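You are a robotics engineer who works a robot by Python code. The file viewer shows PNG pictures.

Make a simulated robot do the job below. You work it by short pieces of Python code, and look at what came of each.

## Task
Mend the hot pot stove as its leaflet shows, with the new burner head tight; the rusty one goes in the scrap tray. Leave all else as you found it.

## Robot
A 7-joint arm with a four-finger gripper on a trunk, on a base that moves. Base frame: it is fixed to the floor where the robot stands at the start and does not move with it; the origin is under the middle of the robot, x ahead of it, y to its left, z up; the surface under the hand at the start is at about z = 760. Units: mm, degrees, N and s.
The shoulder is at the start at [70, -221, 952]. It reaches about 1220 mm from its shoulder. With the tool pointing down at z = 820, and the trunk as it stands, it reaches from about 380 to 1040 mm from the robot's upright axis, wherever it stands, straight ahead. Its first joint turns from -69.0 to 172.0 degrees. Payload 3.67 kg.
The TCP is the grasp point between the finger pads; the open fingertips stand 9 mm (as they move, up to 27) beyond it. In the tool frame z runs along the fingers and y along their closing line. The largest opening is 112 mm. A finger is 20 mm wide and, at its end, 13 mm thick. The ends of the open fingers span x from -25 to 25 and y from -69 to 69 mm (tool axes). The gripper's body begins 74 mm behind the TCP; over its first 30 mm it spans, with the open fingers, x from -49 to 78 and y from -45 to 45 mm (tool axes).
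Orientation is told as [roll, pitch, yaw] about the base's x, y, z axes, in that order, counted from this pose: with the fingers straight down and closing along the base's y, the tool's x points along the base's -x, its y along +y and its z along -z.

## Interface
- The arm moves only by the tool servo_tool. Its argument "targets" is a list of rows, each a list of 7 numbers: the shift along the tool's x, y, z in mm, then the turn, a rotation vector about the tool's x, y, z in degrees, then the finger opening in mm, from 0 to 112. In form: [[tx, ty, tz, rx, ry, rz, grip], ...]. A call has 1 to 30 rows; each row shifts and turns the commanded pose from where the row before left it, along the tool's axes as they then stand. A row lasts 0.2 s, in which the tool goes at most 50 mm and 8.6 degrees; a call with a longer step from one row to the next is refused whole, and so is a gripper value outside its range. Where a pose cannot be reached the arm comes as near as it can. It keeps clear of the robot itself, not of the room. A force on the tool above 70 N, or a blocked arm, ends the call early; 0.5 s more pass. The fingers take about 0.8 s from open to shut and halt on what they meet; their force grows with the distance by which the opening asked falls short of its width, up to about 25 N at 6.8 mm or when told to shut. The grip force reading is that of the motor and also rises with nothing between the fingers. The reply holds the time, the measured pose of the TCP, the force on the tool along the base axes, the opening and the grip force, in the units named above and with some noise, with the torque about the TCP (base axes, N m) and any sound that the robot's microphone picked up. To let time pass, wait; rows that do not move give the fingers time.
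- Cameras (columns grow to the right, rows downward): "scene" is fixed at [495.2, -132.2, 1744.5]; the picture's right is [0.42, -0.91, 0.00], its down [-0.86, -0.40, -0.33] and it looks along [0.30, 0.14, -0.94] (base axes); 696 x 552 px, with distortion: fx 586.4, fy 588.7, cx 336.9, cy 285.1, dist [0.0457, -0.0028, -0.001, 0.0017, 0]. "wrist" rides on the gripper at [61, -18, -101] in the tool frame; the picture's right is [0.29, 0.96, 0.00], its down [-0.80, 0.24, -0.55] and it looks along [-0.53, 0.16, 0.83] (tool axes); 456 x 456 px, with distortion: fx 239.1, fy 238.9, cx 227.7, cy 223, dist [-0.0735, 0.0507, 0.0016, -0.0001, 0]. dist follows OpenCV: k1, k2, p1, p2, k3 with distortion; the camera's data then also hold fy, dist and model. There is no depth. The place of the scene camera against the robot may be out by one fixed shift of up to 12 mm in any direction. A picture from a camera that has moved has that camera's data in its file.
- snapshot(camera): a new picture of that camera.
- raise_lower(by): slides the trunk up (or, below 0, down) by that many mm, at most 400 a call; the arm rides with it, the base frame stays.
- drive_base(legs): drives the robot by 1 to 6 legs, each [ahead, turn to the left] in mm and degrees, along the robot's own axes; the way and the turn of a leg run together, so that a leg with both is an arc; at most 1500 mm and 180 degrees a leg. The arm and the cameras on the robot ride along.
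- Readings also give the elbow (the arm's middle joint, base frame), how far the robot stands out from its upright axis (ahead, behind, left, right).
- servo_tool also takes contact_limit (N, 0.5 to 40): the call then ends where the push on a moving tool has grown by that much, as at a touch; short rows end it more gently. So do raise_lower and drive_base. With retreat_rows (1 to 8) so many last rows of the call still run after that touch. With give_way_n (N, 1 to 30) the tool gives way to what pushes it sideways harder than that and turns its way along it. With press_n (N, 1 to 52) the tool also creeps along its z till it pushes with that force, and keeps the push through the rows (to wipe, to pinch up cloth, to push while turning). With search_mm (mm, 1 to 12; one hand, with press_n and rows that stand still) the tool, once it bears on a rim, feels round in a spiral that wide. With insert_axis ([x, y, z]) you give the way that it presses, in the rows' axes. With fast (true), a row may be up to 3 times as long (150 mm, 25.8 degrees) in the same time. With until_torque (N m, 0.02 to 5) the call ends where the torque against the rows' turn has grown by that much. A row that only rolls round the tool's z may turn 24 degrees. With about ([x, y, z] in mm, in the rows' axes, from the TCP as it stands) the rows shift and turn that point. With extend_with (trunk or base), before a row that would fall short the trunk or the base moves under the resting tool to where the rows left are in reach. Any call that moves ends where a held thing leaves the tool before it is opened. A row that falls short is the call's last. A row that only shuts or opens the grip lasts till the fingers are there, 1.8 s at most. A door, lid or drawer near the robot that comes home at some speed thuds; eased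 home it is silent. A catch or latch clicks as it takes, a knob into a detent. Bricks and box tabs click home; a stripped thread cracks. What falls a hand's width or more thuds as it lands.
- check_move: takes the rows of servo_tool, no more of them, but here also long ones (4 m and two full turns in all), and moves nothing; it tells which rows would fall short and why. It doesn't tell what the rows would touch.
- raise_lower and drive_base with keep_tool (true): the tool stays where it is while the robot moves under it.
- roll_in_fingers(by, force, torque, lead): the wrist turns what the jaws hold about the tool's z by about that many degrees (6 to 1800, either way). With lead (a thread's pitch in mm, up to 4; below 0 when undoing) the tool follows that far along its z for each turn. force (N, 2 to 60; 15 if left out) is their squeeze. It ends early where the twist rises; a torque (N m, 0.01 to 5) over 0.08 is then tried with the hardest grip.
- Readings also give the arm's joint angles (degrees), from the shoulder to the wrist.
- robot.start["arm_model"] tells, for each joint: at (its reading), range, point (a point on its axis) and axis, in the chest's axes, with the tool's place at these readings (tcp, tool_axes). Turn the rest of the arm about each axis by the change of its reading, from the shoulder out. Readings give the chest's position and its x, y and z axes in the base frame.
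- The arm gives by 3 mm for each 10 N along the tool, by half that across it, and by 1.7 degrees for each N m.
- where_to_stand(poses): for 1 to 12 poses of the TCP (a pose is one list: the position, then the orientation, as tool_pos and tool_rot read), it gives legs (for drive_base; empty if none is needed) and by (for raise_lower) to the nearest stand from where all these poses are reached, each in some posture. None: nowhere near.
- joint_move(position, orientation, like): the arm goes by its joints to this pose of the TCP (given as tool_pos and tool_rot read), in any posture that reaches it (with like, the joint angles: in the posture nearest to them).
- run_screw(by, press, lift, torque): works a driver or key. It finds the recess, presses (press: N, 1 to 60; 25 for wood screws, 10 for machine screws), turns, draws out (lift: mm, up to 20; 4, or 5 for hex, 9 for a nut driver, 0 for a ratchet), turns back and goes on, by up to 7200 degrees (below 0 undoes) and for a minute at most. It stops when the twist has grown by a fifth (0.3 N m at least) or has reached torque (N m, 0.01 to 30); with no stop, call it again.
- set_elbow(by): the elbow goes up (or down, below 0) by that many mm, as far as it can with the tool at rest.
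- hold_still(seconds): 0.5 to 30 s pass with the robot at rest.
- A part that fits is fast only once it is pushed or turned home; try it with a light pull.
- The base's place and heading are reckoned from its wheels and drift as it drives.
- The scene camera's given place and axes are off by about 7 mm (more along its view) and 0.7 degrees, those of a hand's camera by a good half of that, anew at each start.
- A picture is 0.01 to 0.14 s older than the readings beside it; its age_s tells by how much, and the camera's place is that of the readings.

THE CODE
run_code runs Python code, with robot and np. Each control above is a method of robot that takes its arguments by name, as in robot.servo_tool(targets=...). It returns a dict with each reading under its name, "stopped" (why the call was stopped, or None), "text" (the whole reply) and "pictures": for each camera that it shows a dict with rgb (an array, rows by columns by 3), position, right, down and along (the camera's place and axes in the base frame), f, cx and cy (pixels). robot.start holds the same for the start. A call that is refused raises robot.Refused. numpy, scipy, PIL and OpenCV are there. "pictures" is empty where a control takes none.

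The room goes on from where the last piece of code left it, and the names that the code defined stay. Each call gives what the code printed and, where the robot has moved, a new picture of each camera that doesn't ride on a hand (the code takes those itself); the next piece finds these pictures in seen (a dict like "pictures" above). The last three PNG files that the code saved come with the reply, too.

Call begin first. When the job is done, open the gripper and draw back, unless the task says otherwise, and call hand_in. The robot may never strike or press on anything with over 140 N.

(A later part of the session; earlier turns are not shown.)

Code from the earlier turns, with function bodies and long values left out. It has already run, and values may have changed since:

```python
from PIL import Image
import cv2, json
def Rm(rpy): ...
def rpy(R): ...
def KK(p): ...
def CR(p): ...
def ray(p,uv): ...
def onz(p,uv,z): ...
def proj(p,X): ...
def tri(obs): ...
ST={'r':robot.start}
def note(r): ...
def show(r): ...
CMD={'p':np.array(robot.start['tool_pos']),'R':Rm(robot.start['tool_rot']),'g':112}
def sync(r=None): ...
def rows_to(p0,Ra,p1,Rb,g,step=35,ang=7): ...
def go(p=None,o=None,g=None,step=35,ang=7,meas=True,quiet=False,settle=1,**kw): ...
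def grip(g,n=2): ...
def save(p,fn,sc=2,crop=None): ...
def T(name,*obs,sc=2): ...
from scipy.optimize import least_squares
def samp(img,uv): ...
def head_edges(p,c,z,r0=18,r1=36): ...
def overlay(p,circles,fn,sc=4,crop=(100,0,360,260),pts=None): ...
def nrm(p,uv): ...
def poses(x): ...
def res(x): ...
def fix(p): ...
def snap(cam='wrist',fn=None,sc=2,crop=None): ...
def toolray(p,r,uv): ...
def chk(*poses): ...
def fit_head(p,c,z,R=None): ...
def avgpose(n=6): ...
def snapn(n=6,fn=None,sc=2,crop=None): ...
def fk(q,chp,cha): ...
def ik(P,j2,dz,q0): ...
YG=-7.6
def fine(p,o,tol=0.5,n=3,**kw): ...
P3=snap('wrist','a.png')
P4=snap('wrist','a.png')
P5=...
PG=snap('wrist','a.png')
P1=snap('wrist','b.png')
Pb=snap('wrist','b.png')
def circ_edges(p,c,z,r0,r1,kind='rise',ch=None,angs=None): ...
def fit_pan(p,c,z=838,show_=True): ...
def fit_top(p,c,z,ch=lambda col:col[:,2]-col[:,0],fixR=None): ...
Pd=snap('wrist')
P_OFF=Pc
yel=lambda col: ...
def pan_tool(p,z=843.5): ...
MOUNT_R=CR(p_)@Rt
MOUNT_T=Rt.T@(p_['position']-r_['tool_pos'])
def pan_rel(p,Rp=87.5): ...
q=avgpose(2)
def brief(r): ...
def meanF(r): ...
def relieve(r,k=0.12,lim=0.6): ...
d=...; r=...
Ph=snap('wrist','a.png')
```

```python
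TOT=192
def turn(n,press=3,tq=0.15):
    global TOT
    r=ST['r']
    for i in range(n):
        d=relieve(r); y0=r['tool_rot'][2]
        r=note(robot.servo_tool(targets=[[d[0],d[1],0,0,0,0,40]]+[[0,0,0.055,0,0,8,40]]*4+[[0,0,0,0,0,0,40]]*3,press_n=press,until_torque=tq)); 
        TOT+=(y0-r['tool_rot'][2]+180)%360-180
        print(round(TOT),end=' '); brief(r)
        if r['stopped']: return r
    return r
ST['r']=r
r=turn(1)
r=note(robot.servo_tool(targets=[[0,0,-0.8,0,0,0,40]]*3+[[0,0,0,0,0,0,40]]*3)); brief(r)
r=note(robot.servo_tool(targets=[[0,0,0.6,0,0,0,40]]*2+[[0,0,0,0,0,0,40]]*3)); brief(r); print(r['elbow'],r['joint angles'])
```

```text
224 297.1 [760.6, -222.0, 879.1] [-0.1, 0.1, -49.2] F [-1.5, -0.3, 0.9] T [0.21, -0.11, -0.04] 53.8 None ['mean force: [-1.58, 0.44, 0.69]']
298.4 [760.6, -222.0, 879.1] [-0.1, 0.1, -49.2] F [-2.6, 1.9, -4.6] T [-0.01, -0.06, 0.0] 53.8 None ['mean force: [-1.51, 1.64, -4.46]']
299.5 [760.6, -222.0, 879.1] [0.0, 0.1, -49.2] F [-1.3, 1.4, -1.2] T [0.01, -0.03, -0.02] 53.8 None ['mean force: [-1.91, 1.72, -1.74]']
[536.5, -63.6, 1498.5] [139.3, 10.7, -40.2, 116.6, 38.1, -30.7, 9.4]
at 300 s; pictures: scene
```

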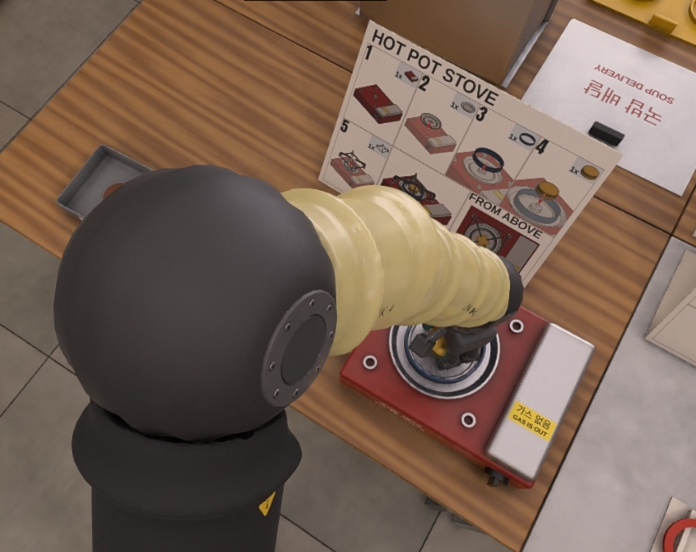

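```python
HC=np.array([760.5,-221.8])
def regrip(yaw=165):
    z=ST['r']['tool_pos'][2]
    CMD['g']=66; note(robot.servo_tool(targets=[[0,0,0,0,0,0,66]]*2))
    y0=ST['r']['tool_rot'][2]
    if yaw-y0>150: go([*HC,z],[0,0,(y0+yaw)/2],ang=8.5,quiet=True,settle=0)
    r=go([*HC,z],[0,0,yaw],ang=8.5,quiet=True,settle=3)
    v=pan_rel(snap('wrist')); e=v[:2]-[-1.3,-0.1]
    if np.linalg.norm(e)>0.9: note(robot.servo_tool(targets=[[e[0]*.8,e[1]*.8,0,0,0,0,66]]+[[0,0,0,0,0,0,66]]*2))
    note(robot.servo_tool(targets=[[0,0,0,0,0,0,57]]*2)); note(robot.servo_tool(targets=[[0,0,0,0,0,0,52]]*2))
    CMD['g']=40; r=note(robot.servo_tool(targets=[[0,0,0,0,0,0,40]]*4)); print('regrip',v,end=' '); brief(r); return r
for k in range(3):
    regrip(); r=turn(7,press=2)
    if r['stopped']: break
Ph=snap('wrist','a.png'); print(pan_rel(Ph))
```

```text
regrip [-1.91 -2.09 35.1 ] 310.5 [761.2, -221.4, 880.5] [0.2, 0.2, 165.4] F [-0.2, -1.5, -0.7] T [-0.01, 0.01, 0.02] 54.2 None ['mean force: [-0.54, -1.58, 0.54]']
257 312.3 [761.1, -221.5, 880.4] [0.2, 0.1, 133.1] F [0.1, -1.2, 1.4] T [-0.05, -0.01, -0.02] 54.2 None ['mean force: [-0.31, -1.79, 2.02]']
289 314.1 [761.0, -221.7, 880.2] [0.1, -0.1, 101.3] F [-1.7, 0.9, 1.7] T [-0.03, 0.02, -0.02] 54.2 None ['mean force: [-1.48, 0.28, 1.36]']
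321 315.9 [760.7, -220.7, 881.0] [0.1, 0.0, 69.1] F [-1.8, 2.2, 4.1] T [0.01, 0.0, 0.0] 54.2 None ['mean force: [-1.17, 1.18, 2.06]']
352 317.7 [760.5, -220.6, 880.9] [0.1, -0.1, 37.5] F [-0.8, 2.1, 1.7] T [0.01, -0.01, -0.03] 54.2 None ['mean force: [-1.24, 1.56, 1.92]']
384 319.5 [760.5, -220.4, 880.7] [0.1, -0.1, 5.4] F [-1.4, 0.5, 0.2] T [-0.03, 0.03, -0.03] 54.2 None ['mean force: [-1.32, 0.22, 1.99]']
417 321.3 [760.5, -220.2, 880.6] [0.2, 0.0, -26.9] F [1.3, 2.7, 4.1] T [-0.02, 0.03, 0.0] 54.2 None ['mean force: [0.49, 2.64, 2.23]']
449 323.1 [760.5, -221.3, 879.2] [0.2, 0.0, -58.7] F [3.4, -1.6, 5.1] T [-0.02, 0.09, 0.06] 54.2 None ['mean force: [2.74, 1.8, 1.2]']
regrip [-2.1  -1.11 35.89] 335.1 [762.4, -221.3, 879.5] [0.4, -0.4, 165.0] F [-1.8, 1.2, 0.1] T [0.01, 0.02, -0.04] 54.9 None ['mean force: [-2.07, 1.79, 0.12]']
481 336.9 [762.2, -221.1, 879.3] [0.1, -0.2, 132.9] F [0.7, -1.1, 1.4] T [-0.04, 0.0, 0.02] 54.9 None ['mean force: [-0.76, -0.71, 1.67]']
513 338.7 [761.8, -221.1, 879.7] [0.0, 0.1, 100.9] F [-2.3, 0.6, 1.4] T [0.02, -0.04, -0.01] 54.9 None ['mean force: [-0.58, 1.58, 1.96]']
544 340.5 [762.2, -220.9, 879.6] [-0.1, 0.4, 69.3] F [2.4, 2.3, 3.5] T [0.05, -0.03, 0.0] 54.9 None ['mean force: [1.25, 2.6, 1.71]']
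576 342.3 [761.6, -219.6, 879.8] [0.0, 0.2, 37.1] F [3.9, 1.4, 2.1] T [0.06, -0.06, 0.01] 54.9 None ['mean force: [4.28, 0.73, 2.0]']
609 344.1 [761.8, -220.0, 879.6] [0.0, 0.0, 5.0] F [0.4, -2.3, 1.7] T [-0.02, -0.03, 0.0] 54.9 None ['mean force: [1.23, -1.94, 1.62]']
641 345.9 [761.4, -221.0, 879.0] [-0.1, 0.1, -27.2] F [-0.4, -2.9, 2.1] T [-0.05, -0.02, 0.02] 54.9 None ['mean force: [0.09, -2.63, 1.46]']
673 347.7 [761.1, -221.4, 878.9] [-0.1, -0.1, -59.0] F [0.3, -4.2, 1.7] T [-0.05, 0.01, 0.05] 54.9 None ['mean force: [0.29, -3.82, 1.73]']
regrip [-0.04 -1.11 34.92] 359.2 [761.5, -220.9, 879.2] [-0.2, 0.0, 164.7] F [-2.1, 2.5, -0.1] T [0.01, 0.0, 0.0] 53.4 None ['mean force: [-1.48, 1.27, -0.09]']
705 361.0 [761.4, -220.9, 879.0] [-0.2, -0.1, 132.6] F [2.2, -0.6, 1.4] T [0.01, -0.03, 0.03] 53.4 None ['mean force: [3.42, -0.43, 1.35]']
736 362.9 [761.5, -220.9, 878.8] [-0.1, -0.2, 100.8] F [1.0, -2.9, 3.7] T [-0.01, -0.01, -0.03] 53.4 None ['mean force: [-1.15, 0.38, 1.77]']
768 364.7 [761.5, -220.9, 878.7] [-0.2, -0.3, 68.8] F [-1.9, -0.9, 2.3] T [0.0, 0.0, -0.03] 53.4 None ['mean force: [-0.8, -0.2, 1.65]']
800 366.6 [761.5, -220.8, 878.5] [-0.3, -0.2, 36.8] F [-0.5, -2.5, 4.3] T [-0.04, 0.05, -0.03] 53.4 None ['mean force: [-0.49, -1.95, 1.65]']
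833 368.4 [761.4, -221.4, 877.2] [-0.1, -0.3, 4.5] F [1.2, -0.9, 1.2] T [-0.22, -0.11, -0.05] 53.4 None ['mean force: [1.22, -0.56, 1.81]']
865 370.2 [761.4, -221.4, 877.1] [-0.1, -0.2, -27.3] F [2.9, 1.8, 1.3] T [-0.01, -0.03, 0.01] 53.4 None ['mean force: [1.13, 1.33, 1.54]']
897 372.0 [761.4, -221.4, 876.9] [0.0, -0.2, -59.4] F [-1.6, 0.5, 1.1] T [-0.02, 0.03, -0.03] 53.4 None ['mean force: [-1.11, 0.79, 1.45]']
[-1.01 -0.07 33.44]
at 372 s; pictures: scene, a.png
```

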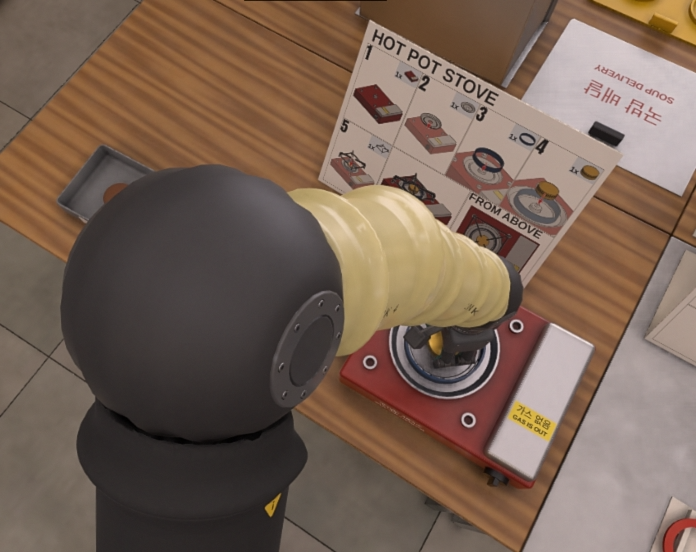

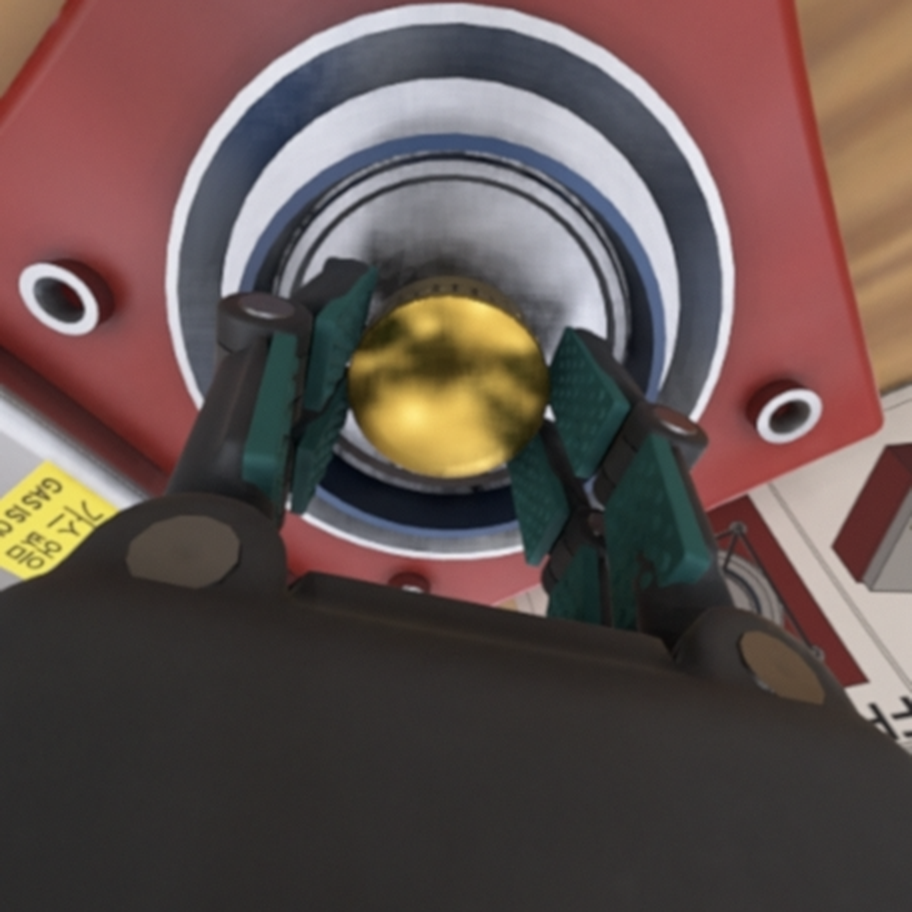

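```python
HC=np.array([761.3,-221.1])
ST['r']=dict(ST['r']); 
def regrip(yaw=165,dz=0):
    z=ST['r']['tool_pos'][2]+dz
    CMD['g']=66; note(robot.servo_tool(targets=[[0,0,0,0,0,0,66]]*2))
    y0=ST['r']['tool_rot'][2]
    if yaw-y0>150: go([*HC,z],[0,0,(y0+yaw)/2],ang=8.5,quiet=True,settle=0)
    r=go([*HC,z],[0,0,yaw],ang=8.5,quiet=True,settle=3)
    for it in range(2):
        v=pan_rel(snap('wrist')); e=v[:2]-[-1.1,-0.1]
        if np.linalg.norm(e)>0.7: note(robot.servo_tool(targets=[[e[0]*.7,e[1]*.7,0,0,0,0,66]]+[[0,0,0,0,0,0,66]]*2))
        else: break
    note(robot.servo_tool(targets=[[0,0,0,0,0,0,57]]*2)); note(robot.servo_tool(targets=[[0,0,0,0,0,0,52]]*2))
    CMD['g']=40; r=note(robot.servo_tool(targets=[[0,0,0,0,0,0,40]]*4)); print('regrip',v,end=' '); brief(r); return r
for k,dz in enumerate((-3,-0.5,0)):
    regrip(dz=dz); r=turn(7,press=2)
    if r['stopped']: break
Ph=snap('wrist','a.png'); print(pan_rel(Ph))
```

```text
regrip [-0.61 -0.14 29.13] 382.9 [762.3, -220.6, 873.9] [0.0, -0.3, 164.8] F [0.0, -3.3, 0.2] T [-0.03, 0.02, -0.02] 54.2 None ['mean force: [-0.31, -1.94, -0.01]']
929 384.7 [762.3, -220.4, 873.7] [0.0, -0.4, 132.9] F [1.1, -2.9, 1.6] T [-0.02, 0.0, -0.03] 54.2 None ['mean force: [0.57, -2.76, 2.19]']
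961 386.7 [762.4, -220.2, 873.6] [-0.1, -0.1, 100.9] F [0.8, 3.5, 1.5] T [0.16, -0.22, 0.0] 54.2 None ['mean force: [1.7, 2.16, 1.91]']
993 388.5 [761.4, -220.1, 873.8] [0.1, -0.2, 68.9] F [3.5, -0.2, 4.8] T [0.01, -0.23, -0.02] 54.2 None ['mean force: [1.69, 1.16, 1.56]']
1025 390.3 [761.6, -220.1, 873.6] [0.0, 0.0, 36.8] F [2.6, -1.0, 1.7] T [0.0, -0.14, 0.01] 54.1 None ['mean force: [3.03, -0.6, 1.84]']
1057 392.1 [761.7, -220.4, 873.4] [-0.1, 0.1, 4.7] F [1.0, -3.1, 1.0] T [0.0, -0.03, 0.02] 54.1 None ['mean force: [1.18, -2.56, 1.5]']
1069 393.4 [761.8, -220.4, 873.4] [-0.1, 0.1, -7.3] F [0.9, -4.7, 0.4] T [0.0, -0.03, -0.19] 54.1 stopped in row 4: the torque grew by the amount asked; the commanded pose is now the measured one []
[-0.66 -0.06 28.53]
at 393 s; pictures: scene, a.png
```

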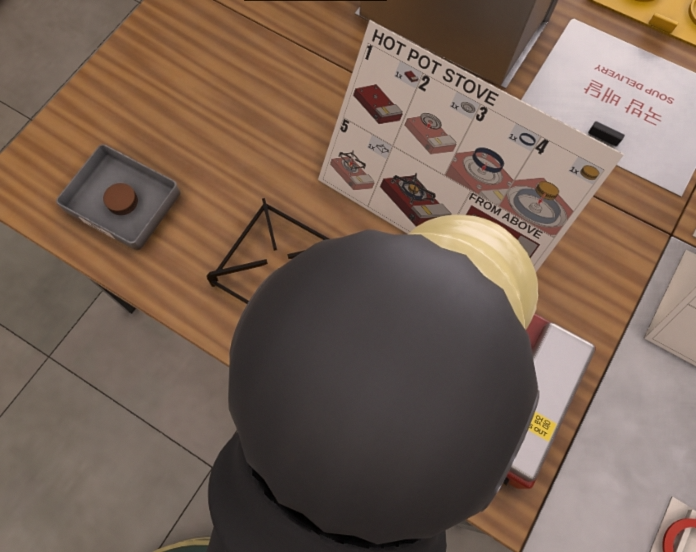

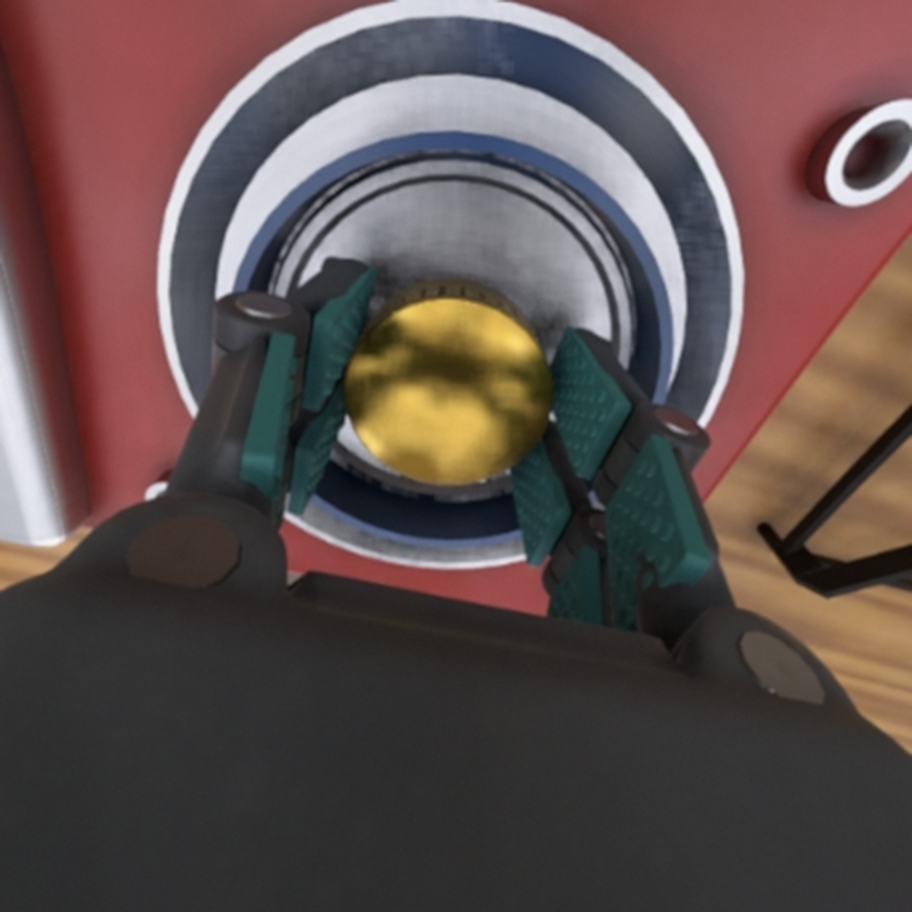

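```python
def sock(p):
    # socket at the picture's right, back-projected
    return None
Sa=snap('scene'); Pi0=snap('wrist')
r=note(robot.hold_still(seconds=0.6)); brief(r)
for i in range(14):
    d=relieve(r,0.08,0.3)
    r=note(robot.servo_tool(targets=[[d[0],d[1],0,0,0,1.0,40]]+[[0,0,0,0,0,1.0,40]]+[[0,0,0,0,0,0,40]]*2)); brief(r)
    if r['stopped'] or r['torque'][2]>0.42: break
Pi=snap('wrist','a.png')
```

```text
394.0 [761.8, -220.4, 873.4] [-0.1, 0.1, -7.2] F [0.9, -2.8, 0.6] T [-0.03, -0.07, -0.22] 54.1 None ['mean force: [0.96, -3.22, 0.1]']
395.0 [761.8, -220.5, 873.4] [-0.1, 0.2, -8.5] F [-1.5, -0.1, 0.2] T [-0.03, 0.01, 0.21] 54.1 None ['mean force: [-1.3, -0.46, -0.22]']
395.8 [761.8, -220.5, 873.3] [-0.2, 0.2, -10.6] F [-1.1, 0.5, 0.3] T [-0.02, -0.01, 0.24] 54.1 None ['mean force: [-1.31, 0.74, 0.88]']
396.7 [761.8, -220.5, 873.3] [-0.1, 0.2, -12.5] F [-0.4, 2.0, 1.5] T [-0.05, 0.01, 0.19] 54.1 None ['mean force: [-1.44, 0.56, 1.41]']
397.6 [761.8, -220.5, 873.3] [0.0, 0.2, -14.4] F [-0.1, -2.1, 1.0] T [-0.01, 0.0, 0.3] 54.1 None ['mean force: [0.36, -1.72, 1.13]']
398.5 [761.7, -220.5, 873.3] [-0.1, 0.2, -16.2] F [1.3, -1.1, 1.3] T [0.01, -0.04, 0.3] 54.1 None ['mean force: [1.3, 0.29, 1.34]']
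399.4 [761.7, -220.5, 873.3] [-0.1, 0.2, -18.3] F [1.0, -2.3, 2.3] T [0.04, -0.01, 0.3] 54.1 None ['mean force: [0.32, -0.85, 1.92]']
400.3 [761.7, -220.6, 873.3] [-0.1, 0.1, -20.2] F [3.2, -1.1, 1.0] T [0.0, 0.01, 0.28] 54.1 None ['mean force: [2.48, -0.31, 1.19]']
401.2 [761.6, -221.6, 873.5] [0.1, 0.1, -21.7] F [0.9, -2.0, -0.5] T [-0.01, -0.02, 0.68] 54.5 None ['mean force: [1.12, -2.0, 0.11]']
at 401 s; pictures: scene, a.png
```

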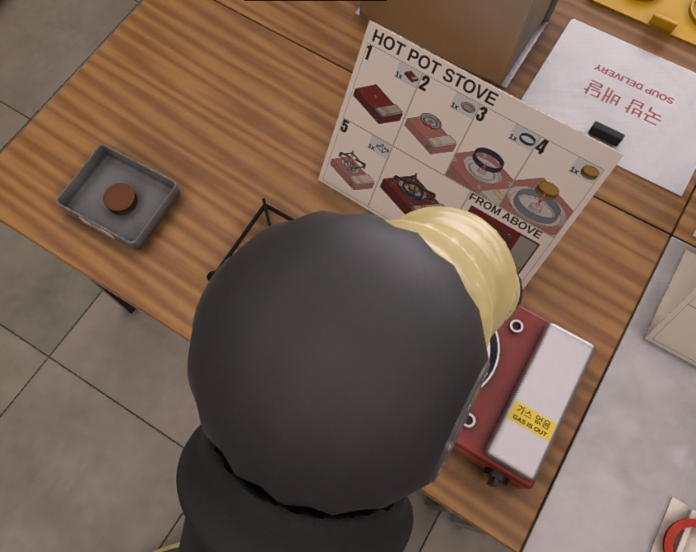

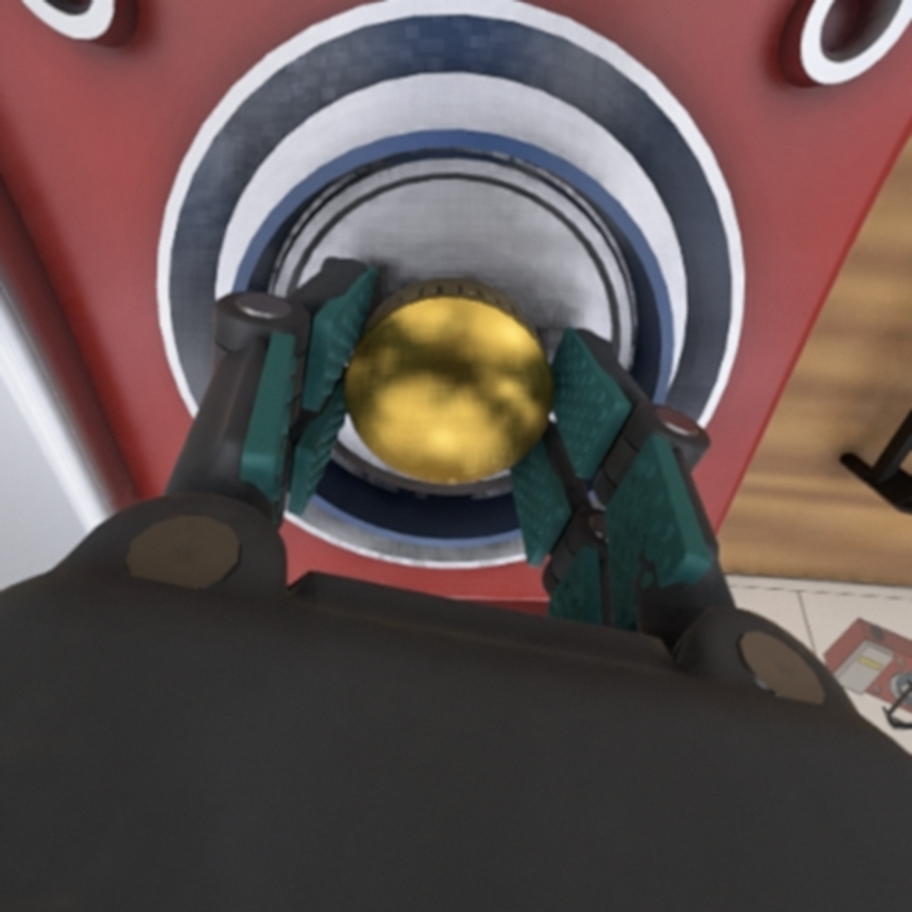

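```python
r=note(robot.hold_still(seconds=0.6)); brief(r)
r=note(robot.servo_tool(targets=[[0,0,0,0,0,0.75,40]]*2+[[0,0,0,0,0,0,40]]*2)); brief(r)
Pj=snap('wrist')
r=grip(66,3)
r=go([*HC,r['tool_pos'][2]+1],None,quiet=True)
r=go([*HC,905],None,step=6,settle=2)
r=go([*HC,905],[0,0,YG],settle=3)
Pk=snap('wrist','a.png'); print(pan_rel(Pk))
im=np.hstack([p['rgb'][120:260,150:300] for p in (Pb,Pi0,Pi,Pj)]); Image.fromarray(im).resize((1800,420),Image.LANCZOS).save('b.png')
```

```text
401.8 [761.6, -221.6, 873.5] [0.0, 0.1, -21.7] F [1.1, -2.6, 0.3] T [-0.01, -0.04, 0.67] 54.5 None ['mean force: [0.59, -2.8, -0.44]']
402.7 [761.7, -221.6, 873.5] [0.0, 0.2, -23.0] F [-1.1, 0.2, 0.3] T [0.03, -0.02, 0.7] 54.5 None ['mean force: [-1.32, 0.17, -0.14]']
t 403.7 pos [761.3, -221.9, 873.6] rot [0.0, 0.3, -24.6] F [0.2, -0.7, 0.5] T [0.01, 0.0, -0.04] open 66.0 gf 0.0 J [143.1, 16.7, -36.0, 116.3, 21.9, -26.6, -1.4]  
   ['mean force: [-0.1, -0.05, -0.39]', "joints allow a turn about the tool's z of: [210.0, -240.0]"]
t 406.2 pos [761.8, -220.9, 904.7] rot [0.0, 0.3, -24.6] F [0.3, -0.2, -1.0] T [0.04, 0.04, 0.01] open 66.0 gf 0.0 J [145.5, 14.6, -37.4, 116.4, 21.3, -29.7, -0.8]  
   ['mean force: [0.11, 0.24, -0.12]', "joints allow a turn about the tool's z of: [210.0, -240.0]"]
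t 407.4 pos [762.5, -221.2, 905.8] rot [0.0, -0.4, -7.4] F [0.1, -0.3, 0.2] T [0.03, -0.04, 0.03] open 66.0 gf 0.1 J [147.6, 17.1, -35.8, 116.7, 13.7, -27.9, -11.4]  
   ['mean force: [0.36, -0.05, 0.16]', "joints allow a turn about the tool's z of: [230.0, -220.0]"]
[ 0.55  0.08 61.06]
at 407 s; pictures: scene, a.png, b.png
```

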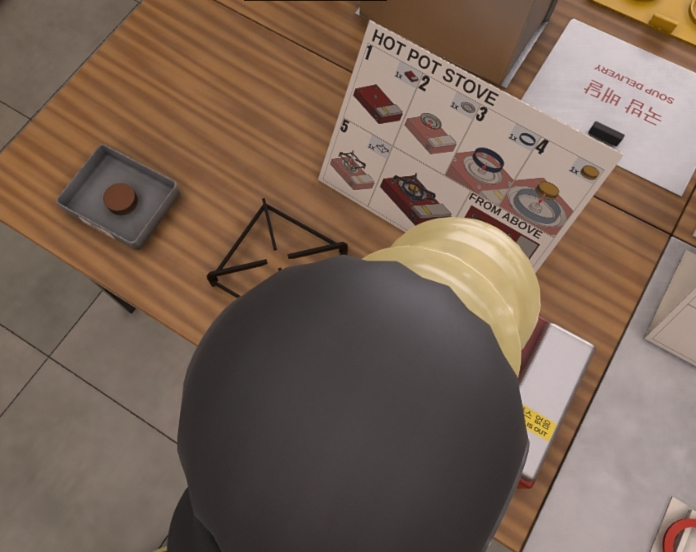

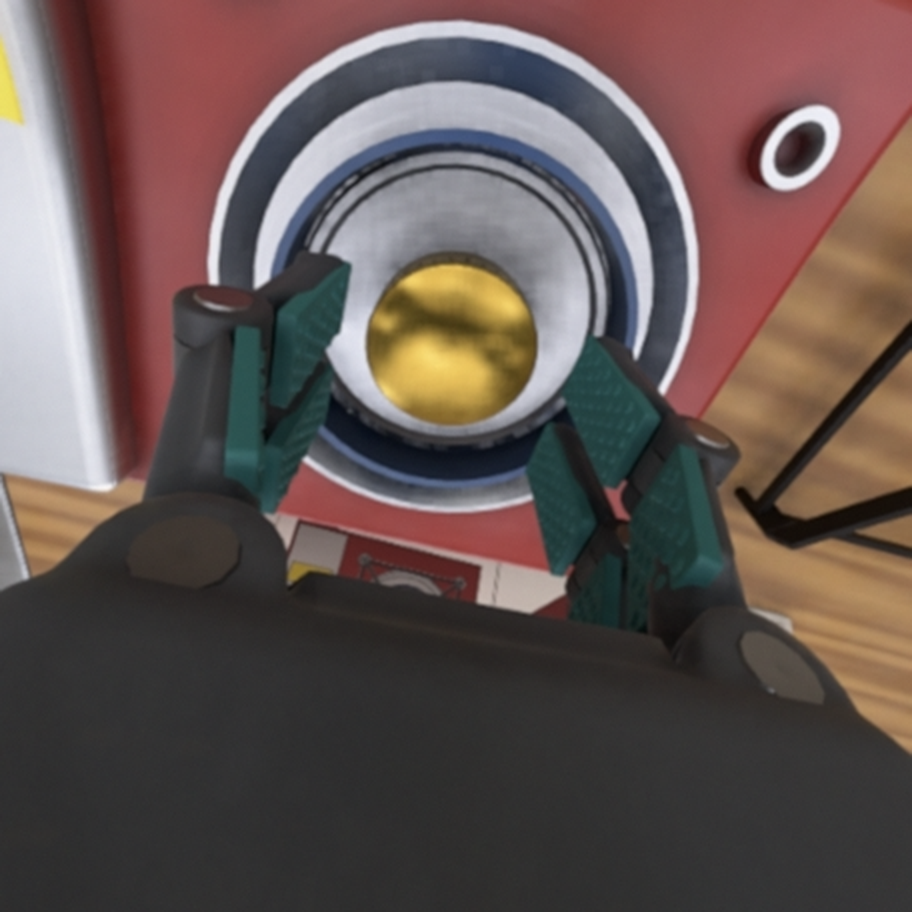

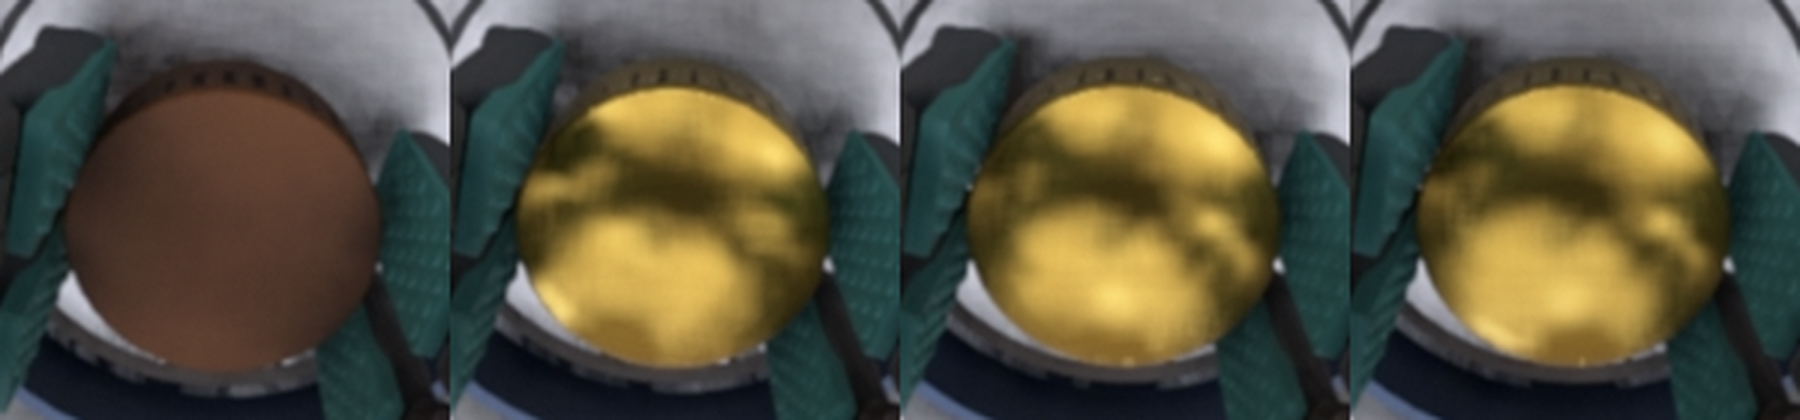

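```python
def head_h(p,ch):
    v=pan_rel(p); C=CR(p); Rt=C.T@MOUNT_R; pt=p['position']-Rt@MOUNT_T; pc=pt+Rt@v
    z=pc[2]+20
    for i in range(3):
        c=np.array(pc[:2]); E=circ_edges(p,c,z,23,33,'rise',ch); P=np.array([onz(p,uv,z) for uv in E]); cd=p['position'][:2]-c; cd/=np.linalg.norm(cd); m=((P[:,:2]-c)@cd)<8
        f=least_squares(lambda x:np.hypot(P[m,0]-x[0],P[m,1]-x[1])-x[2],[*c,28],loss='cauchy',f_scale=.3)
        z=p['position'][2]-(p['position'][2]-z)*28/f.x[2]
    return z-pc[2], f.x[:2]-pc[:2]
print('old',head_h(P1,lambda c:c[:,2]),'new',head_h(Pk,lambda c:c[:,2]))
r=go([*HC,960],[0,0,YG],g=76,quiet=True)
r=go([796,87,940],[0,0,YG],quiet=True)
r=go([795.5,87,879],[0,0,YG],step=20,settle=3)
PG2=snap('wrist')
Image.fromarray(np.hstack([PG['rgb'][:320],PG2['rgb'][:320]])).resize((1824,640),Image.LANCZOS).save('a.png')
```

```text
old (np.float64(20.950557336012707), array([-0.47, -0.17])) new (np.float64(22.802218387690004), array([-1.67, -0.58]))
t 412.3 pos [795.2, 87.9, 879.4] rot [0.3, -0.1, -7.7] F [0.5, 0.4, 0.3] T [-0.01, 0.01, -0.01] open 76.0 gf 0.1 J [135.5, -3.0, -16.8, 105.8, 25.5, -33.8, 7.8]  
   ['mean force: [-0.05, -0.04, 0.11]', "joints allow a turn about the tool's z of: [100.0, -250.0]"]
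at 412 s; pictures: scene, a.png
```

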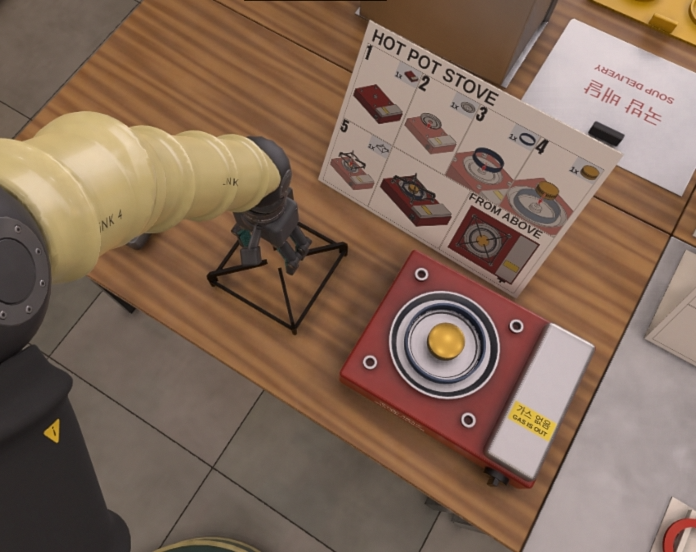

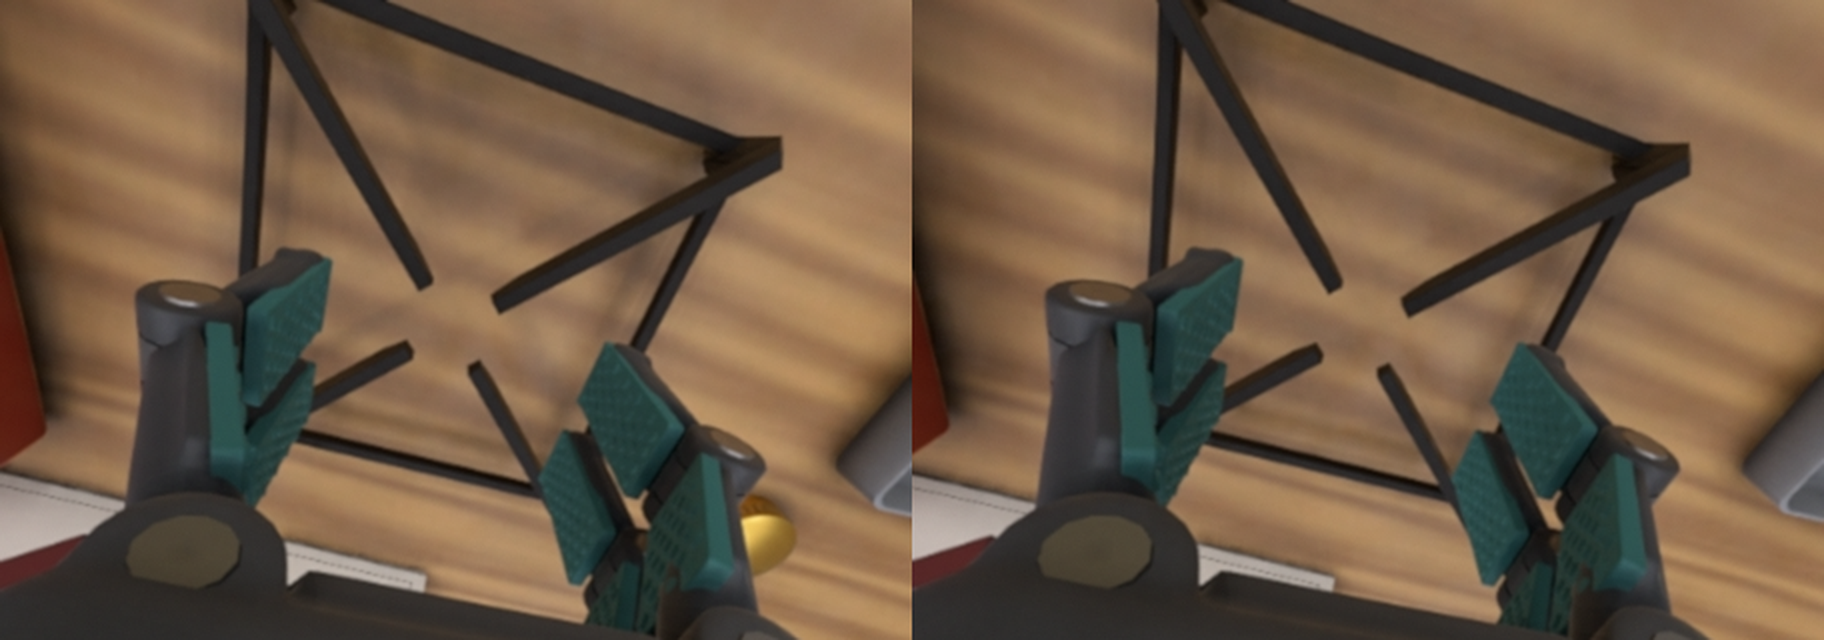

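```python
r=go([796.2,87,835],[0,0,-7.4],step=12,settle=2,quiet=True)
r=go([796.2,87,818.5],[0,0,-7.4],step=4,contact_limit=4,settle=2)
r=grip(64,2); r=grip(54,3); r=grip(44,3)
GG=avgpose(2); show(GG)
r=go([796.2,87,850],None,step=5,settle=3)
Pm=snap('wrist')
Image.fromarray(np.hstack([P5['rgb'][:320],Pm['rgb'][:320]])).resize((1824,640),Image.LANCZOS).save('a.png')
```

```text
t 415.1 pos [796.7, 86.1, 817.2] rot [0.2, 0.1, -7.6] F [-0.5, -0.1, -0.2] T [-0.01, 0.01, 0.03] open 76.0 gf 0.0 J [130.3, -1.0, -15.2, 104.7, 26.0, -29.1, 7.2]  
   ['mean force: [0.11, 0.09, -0.22]', "joints allow a turn about the tool's z of: [190.0, -250.0]"]
t 415.9 pos [796.0, 87.9, 817.1] rot [-0.3, -0.2, -7.6] F [-0.6, 0.4, 0.0] T [0.02, -0.02, 0.0] open 63.8 gf 0.0 J [130.1, -1.5, -15.4, 104.7, 26.0, -29.1, 7.5]  
   ['mean force: [-0.08, 0.17, -0.04]', "joints allow a turn about the tool's z of: [190.0, -250.0]"]
t 416.9 pos [796.2, 87.8, 817.0] rot [-0.3, -0.2, -7.5] F [-2.4, 0.8, 2.8] T [-0.08, 0.24, 0.0] open 57.8 gf 14.4 J [130.1, -1.7, -15.6, 104.6, 26.6, -29.3, 7.0]  
   ['mean force: [-1.02, 0.29, 1.25]', "joints allow a turn about the tool's z of: [190.0, -250.0]"]
t 417.7 pos [795.1, 85.9, 817.7] rot [-0.3, -0.2, -7.6] F [1.1, 0.9, 0.0] T [-0.32, -0.24, 0.12] open 57.8 gf 24.7 J [130.1, -1.7, -15.6, 104.8, 26.6, -29.2, 7.0]  
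   ['mean force: [-0.03, 0.62, 1.42]', "joints allow a turn about the tool's z of: [190.0, -250.0]"]
t 418.7 pos [795.2, 86.0, 817.55] rot [-0.25, -0.25, -7.55] F [-0.1, -0.65, -0.4] T [0.38, -0.09, 0.01] open 57.8 gf 24.5 J [130.1, -1.7, -15.6, 104.8, 26.6, -29.1, 7.0]  
   ['mean force: [-0.7, 0.05, 1.23]']
t 420.8 pos [797.7, 87.0, 849.4] rot [-0.3, -0.2, -7.5] F [0.1, 0.7, -5.0] T [-0.03, 0.02, 0.0] open 57.8 gf 24.6 J [132.8, -2.5, -16.4, 105.1, 25.8, -31.8, 7.6]  
   ['mean force: [0.08, -0.25, -5.65]', "joints allow a turn about the tool's z of: [120.0, -250.0]"]
at 421 s; pictures: scene, a.png
```

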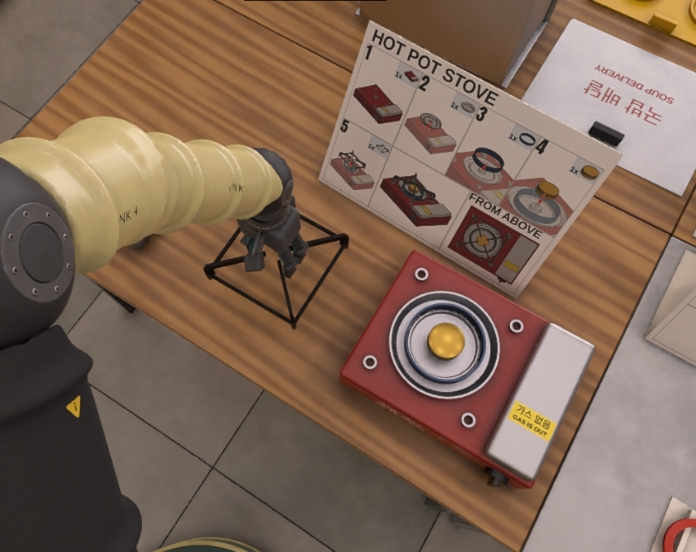

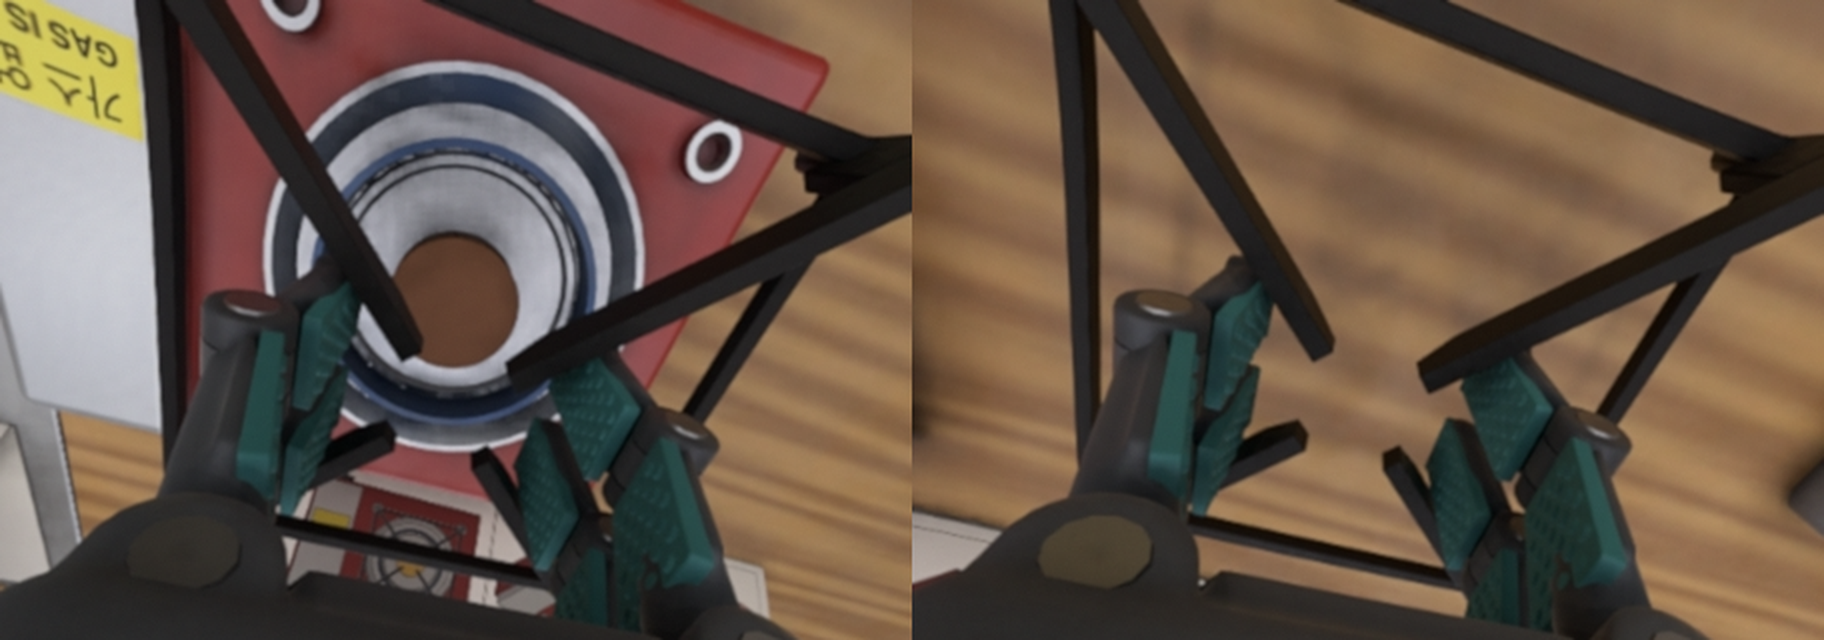

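```python
Sn=snap('scene')
def ringc(p,uv,rad=9):
    img=cv2.resize(p['rgb'],None,fx=4,fy=4,interpolation=cv2.INTER_CUBIC).astype(float); c=(np.array(uv)+.5)*4-.5
    for it in range(4):
        yy,xx=np.mgrid[int(c[1]-rad*4):int(c[1]+rad*4)+1,int(c[0]-rad*4):int(c[0]+rad*4)+1]
        w=np.clip(img[yy,xx,2]-120,0,40)*(np.hypot(xx-c[0],yy-c[1])<rad*4); c=np.array([(w*xx).sum(),(w*yy).sum()])/w.sum()
    return (c+.5)/4-.5
SK=np.array([onz(Sn,ringc(Sn,uv),838) for uv in ((421,274),(516,326),(468,420),(370,362))]); print(SK,SK.mean(0))
d=SK[:,:2]-SK[:,:2].mean(0); print(np.degrees(np.arctan2(d[:,1],d[:,0])), np.mean((np.degrees(np.arctan2(d[:,1],d[:,0]))-45+45)%90-45))
r=go([796,87,960],[0,0,YG],step=25,quiet=True)
r=go([*HC,960],[0,0,YG],step=25,settle=3)
Pn=snap('wrist')
Image.fromarray(np.hstack([P5['rgb'][:320],Pn['rgb'][:320]])).resize((1824,640),Image.LANCZOS).save('a.png')
def sock_fit(p,guess,z=839):
    c=np.array(guess,float)
    for it in range(3):
        E=circ_edges(p,c,z,8.5,15,'fall',lambda col:col[:,2],angs=np.radians(np.arange(0,360,10))); P=np.array([onz(p,uv,z) for uv in E])
        f=least_squares(lambda x:np.hypot(P[:,0]-x[0],P[:,1]-x[1])-x[2],[*c,11],loss='cauchy',f_scale=.3); c=f.x[:2]
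    return f.x
def rel(p):
    v=pan_rel(p); C=CR(p); Rt=C.T@MOUNT_R; pt=p['position']-Rt@MOUNT_T; pc=pt+Rt@v
    z=pc[2]-4.5; a=np.radians(127.3); s=sock_fit(p,pc[:2]+122*np.array([np.cos(a),np.sin(a)]),z); st=Rt.T@(np.r_[s[:2],z]-pt)
    d=st-v; return v,st,s[2],np.degrees(np.arctan2(d[1],d[0])),np.hypot(d[0],d[1])
for n,p in (('P5',P5),('now',Pn),('P1',P1),('Pk',Pk)): print(n,rel(p))
```

```text
[[ 856.75 -116.45  838.  ]
 [ 838.85 -286.04  838.  ]
 [ 669.6  -269.11  838.  ]
 [ 686.97  -99.07  838.  ]] [ 763.04 -192.67  838.  ]
[  39.13  -50.93 -140.71  129.1 ] -5.851978209536762
t 426.1 pos [761.7, -221.7, 960.2] rot [-0.2, -0.1, -7.9] F [-0.4, -0.5, -5.5] T [-0.01, 0.0, 0.01] open 57.8 gf 23.9 J [151.5, 13.3, -38.0, 116.4, 13.8, -33.9, -11.0]  
   ['mean force: [-0.2, -0.41, -5.68]', "joints allow a turn about the tool's z of: [230.0, -210.0]"]
P5 (array([ -1.55,   0.67, 115.8 ]), array([ 85.62,  86.41, 120.17]), np.float64(10.914890315118704), np.float64(44.52639223712395), np.float64(122.2693960951823))
now (array([ -0.7 ,   0.16, 117.11]), array([ 86.69,  85.55, 121.46]), np.float64(10.936405774486378), np.float64(44.336148303308526), np.float64(122.18631433703223))
P1 (array([-2.57,  2.97, 60.04]), array([83.3 , 90.13, 65.29]), np.float64(10.883905594979561), np.float64(45.42930868161394), np.float64(122.3483940470201))
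Pk (array([ 0.55,  0.08, 61.06]), array([87.25, 86.26, 64.79]), np.float64(10.878848718613535), np.float64(44.832599525843236), np.float64(122.24403718570767))
at 426 s; pictures: scene, a.png
```

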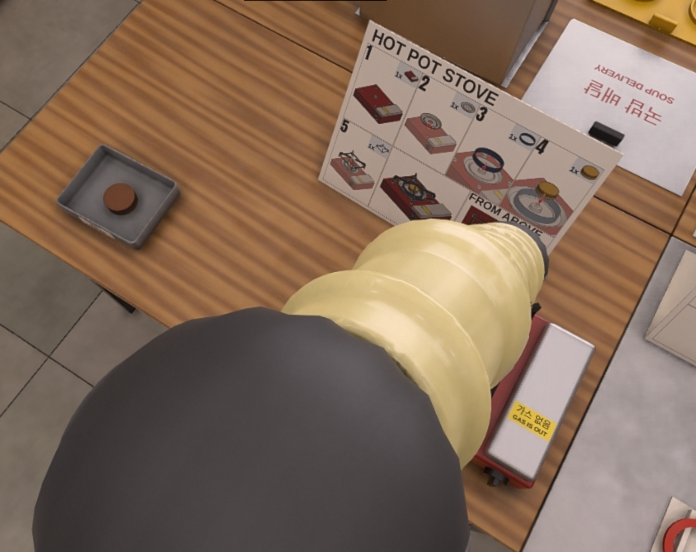

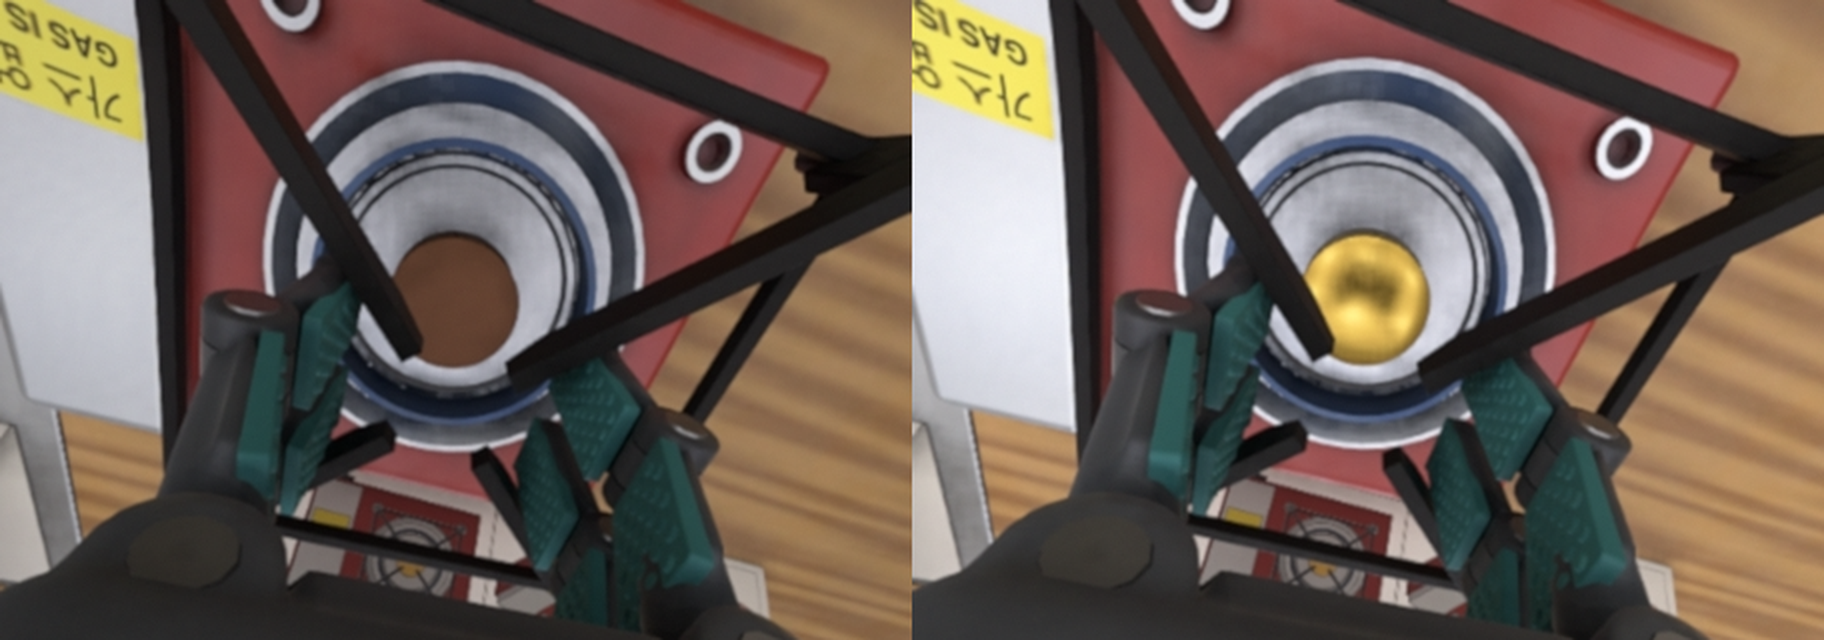

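```python
r=go([761.6,-221.3,908],[0,0,-7.25],step=10,settle=3)
Pn=snap('wrist'); v=pan_rel(Pn); print(v,pan_rel(P4),pan_rel(P3))
Image.fromarray(np.hstack([P4['rgb'][:320],Pn['rgb'][:320]])).resize((1824,640),Image.LANCZOS).save('a.png')
e=v[:2]-[-0.8,0]
if np.linalg.norm(e)>1: r=note(robot.servo_tool(targets=[[e[0]*.8,e[1]*.8,0,0,0,0,44]]+[[0,0,0,0,0,0,44]]*2)); print(pan_rel(snap('wrist')))
r=note(robot.servo_tool(targets=[[0,0,1.5,0,0,0,44]]*17,contact_limit=5)); show(r)
q=avgpose(2); show(q)
Po=snap('wrist'); print(pan_rel(Po))
Image.fromarray(np.hstack([P3['rgb'][:320],Po['rgb'][:320]])).resize((1824,640),Image.LANCZOS).save('b.png')
```

```text
t 428.2 pos [761.6, -221.3, 908.5] rot [-0.1, -0.1, -7.4] F [0.4, 0.3, -4.6] T [-0.03, -0.02, -0.01] open 57.8 gf 24.3 J [147.7, 16.6, -35.9, 116.7, 14.1, -28.6, -11.7]  
   ['mean force: [0.35, 0.29, -5.95]', "joints allow a turn about the tool's z of: [230.0, -220.0]"]
[-0.99 -0.44 63.6 ] [-0.25 -0.23 60.91] [-0.62 -0.09 46.87]
t 431.7 pos [760.2, -220.7, 889.3] rot [-0.2, -0.2, -7.5] F [-0.3, -0.8, -4.4] T [0.01, 0.0, 0.06] open 57.8 gf 24.6 J [146.2, 17.7, -35.1, 116.7, 14.2, -26.7, -11.6] STOP stopped in row 15: the force on the tool changed by as much as was asked; the commanded pose now lies on the row's line, as far along as the tool got
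   ["joints allow a turn about the tool's z of: [230.0, -220.0]", "stopped in row 15: the force on the tool changed by as much as was asked; the commanded pose now lies on the row's line, as far along as the tool got"]
t 432.7 pos [759.95, -221.1, 889.35] rot [-0.1, 0.05, -7.3] F [0.05, -2.25, -4.15] T [-0.145, -0.14, -0.225] open 57.8 gf 23.5 J [146.2, 17.7, -35.1, 116.7, 14.1, -26.8, -11.8]  
   ['mean force: [-0.36, -1.11, -3.69]']
[-1.13 -0.33 45.7 ]
at 433 s; pictures: scene, a.png, b.png
```

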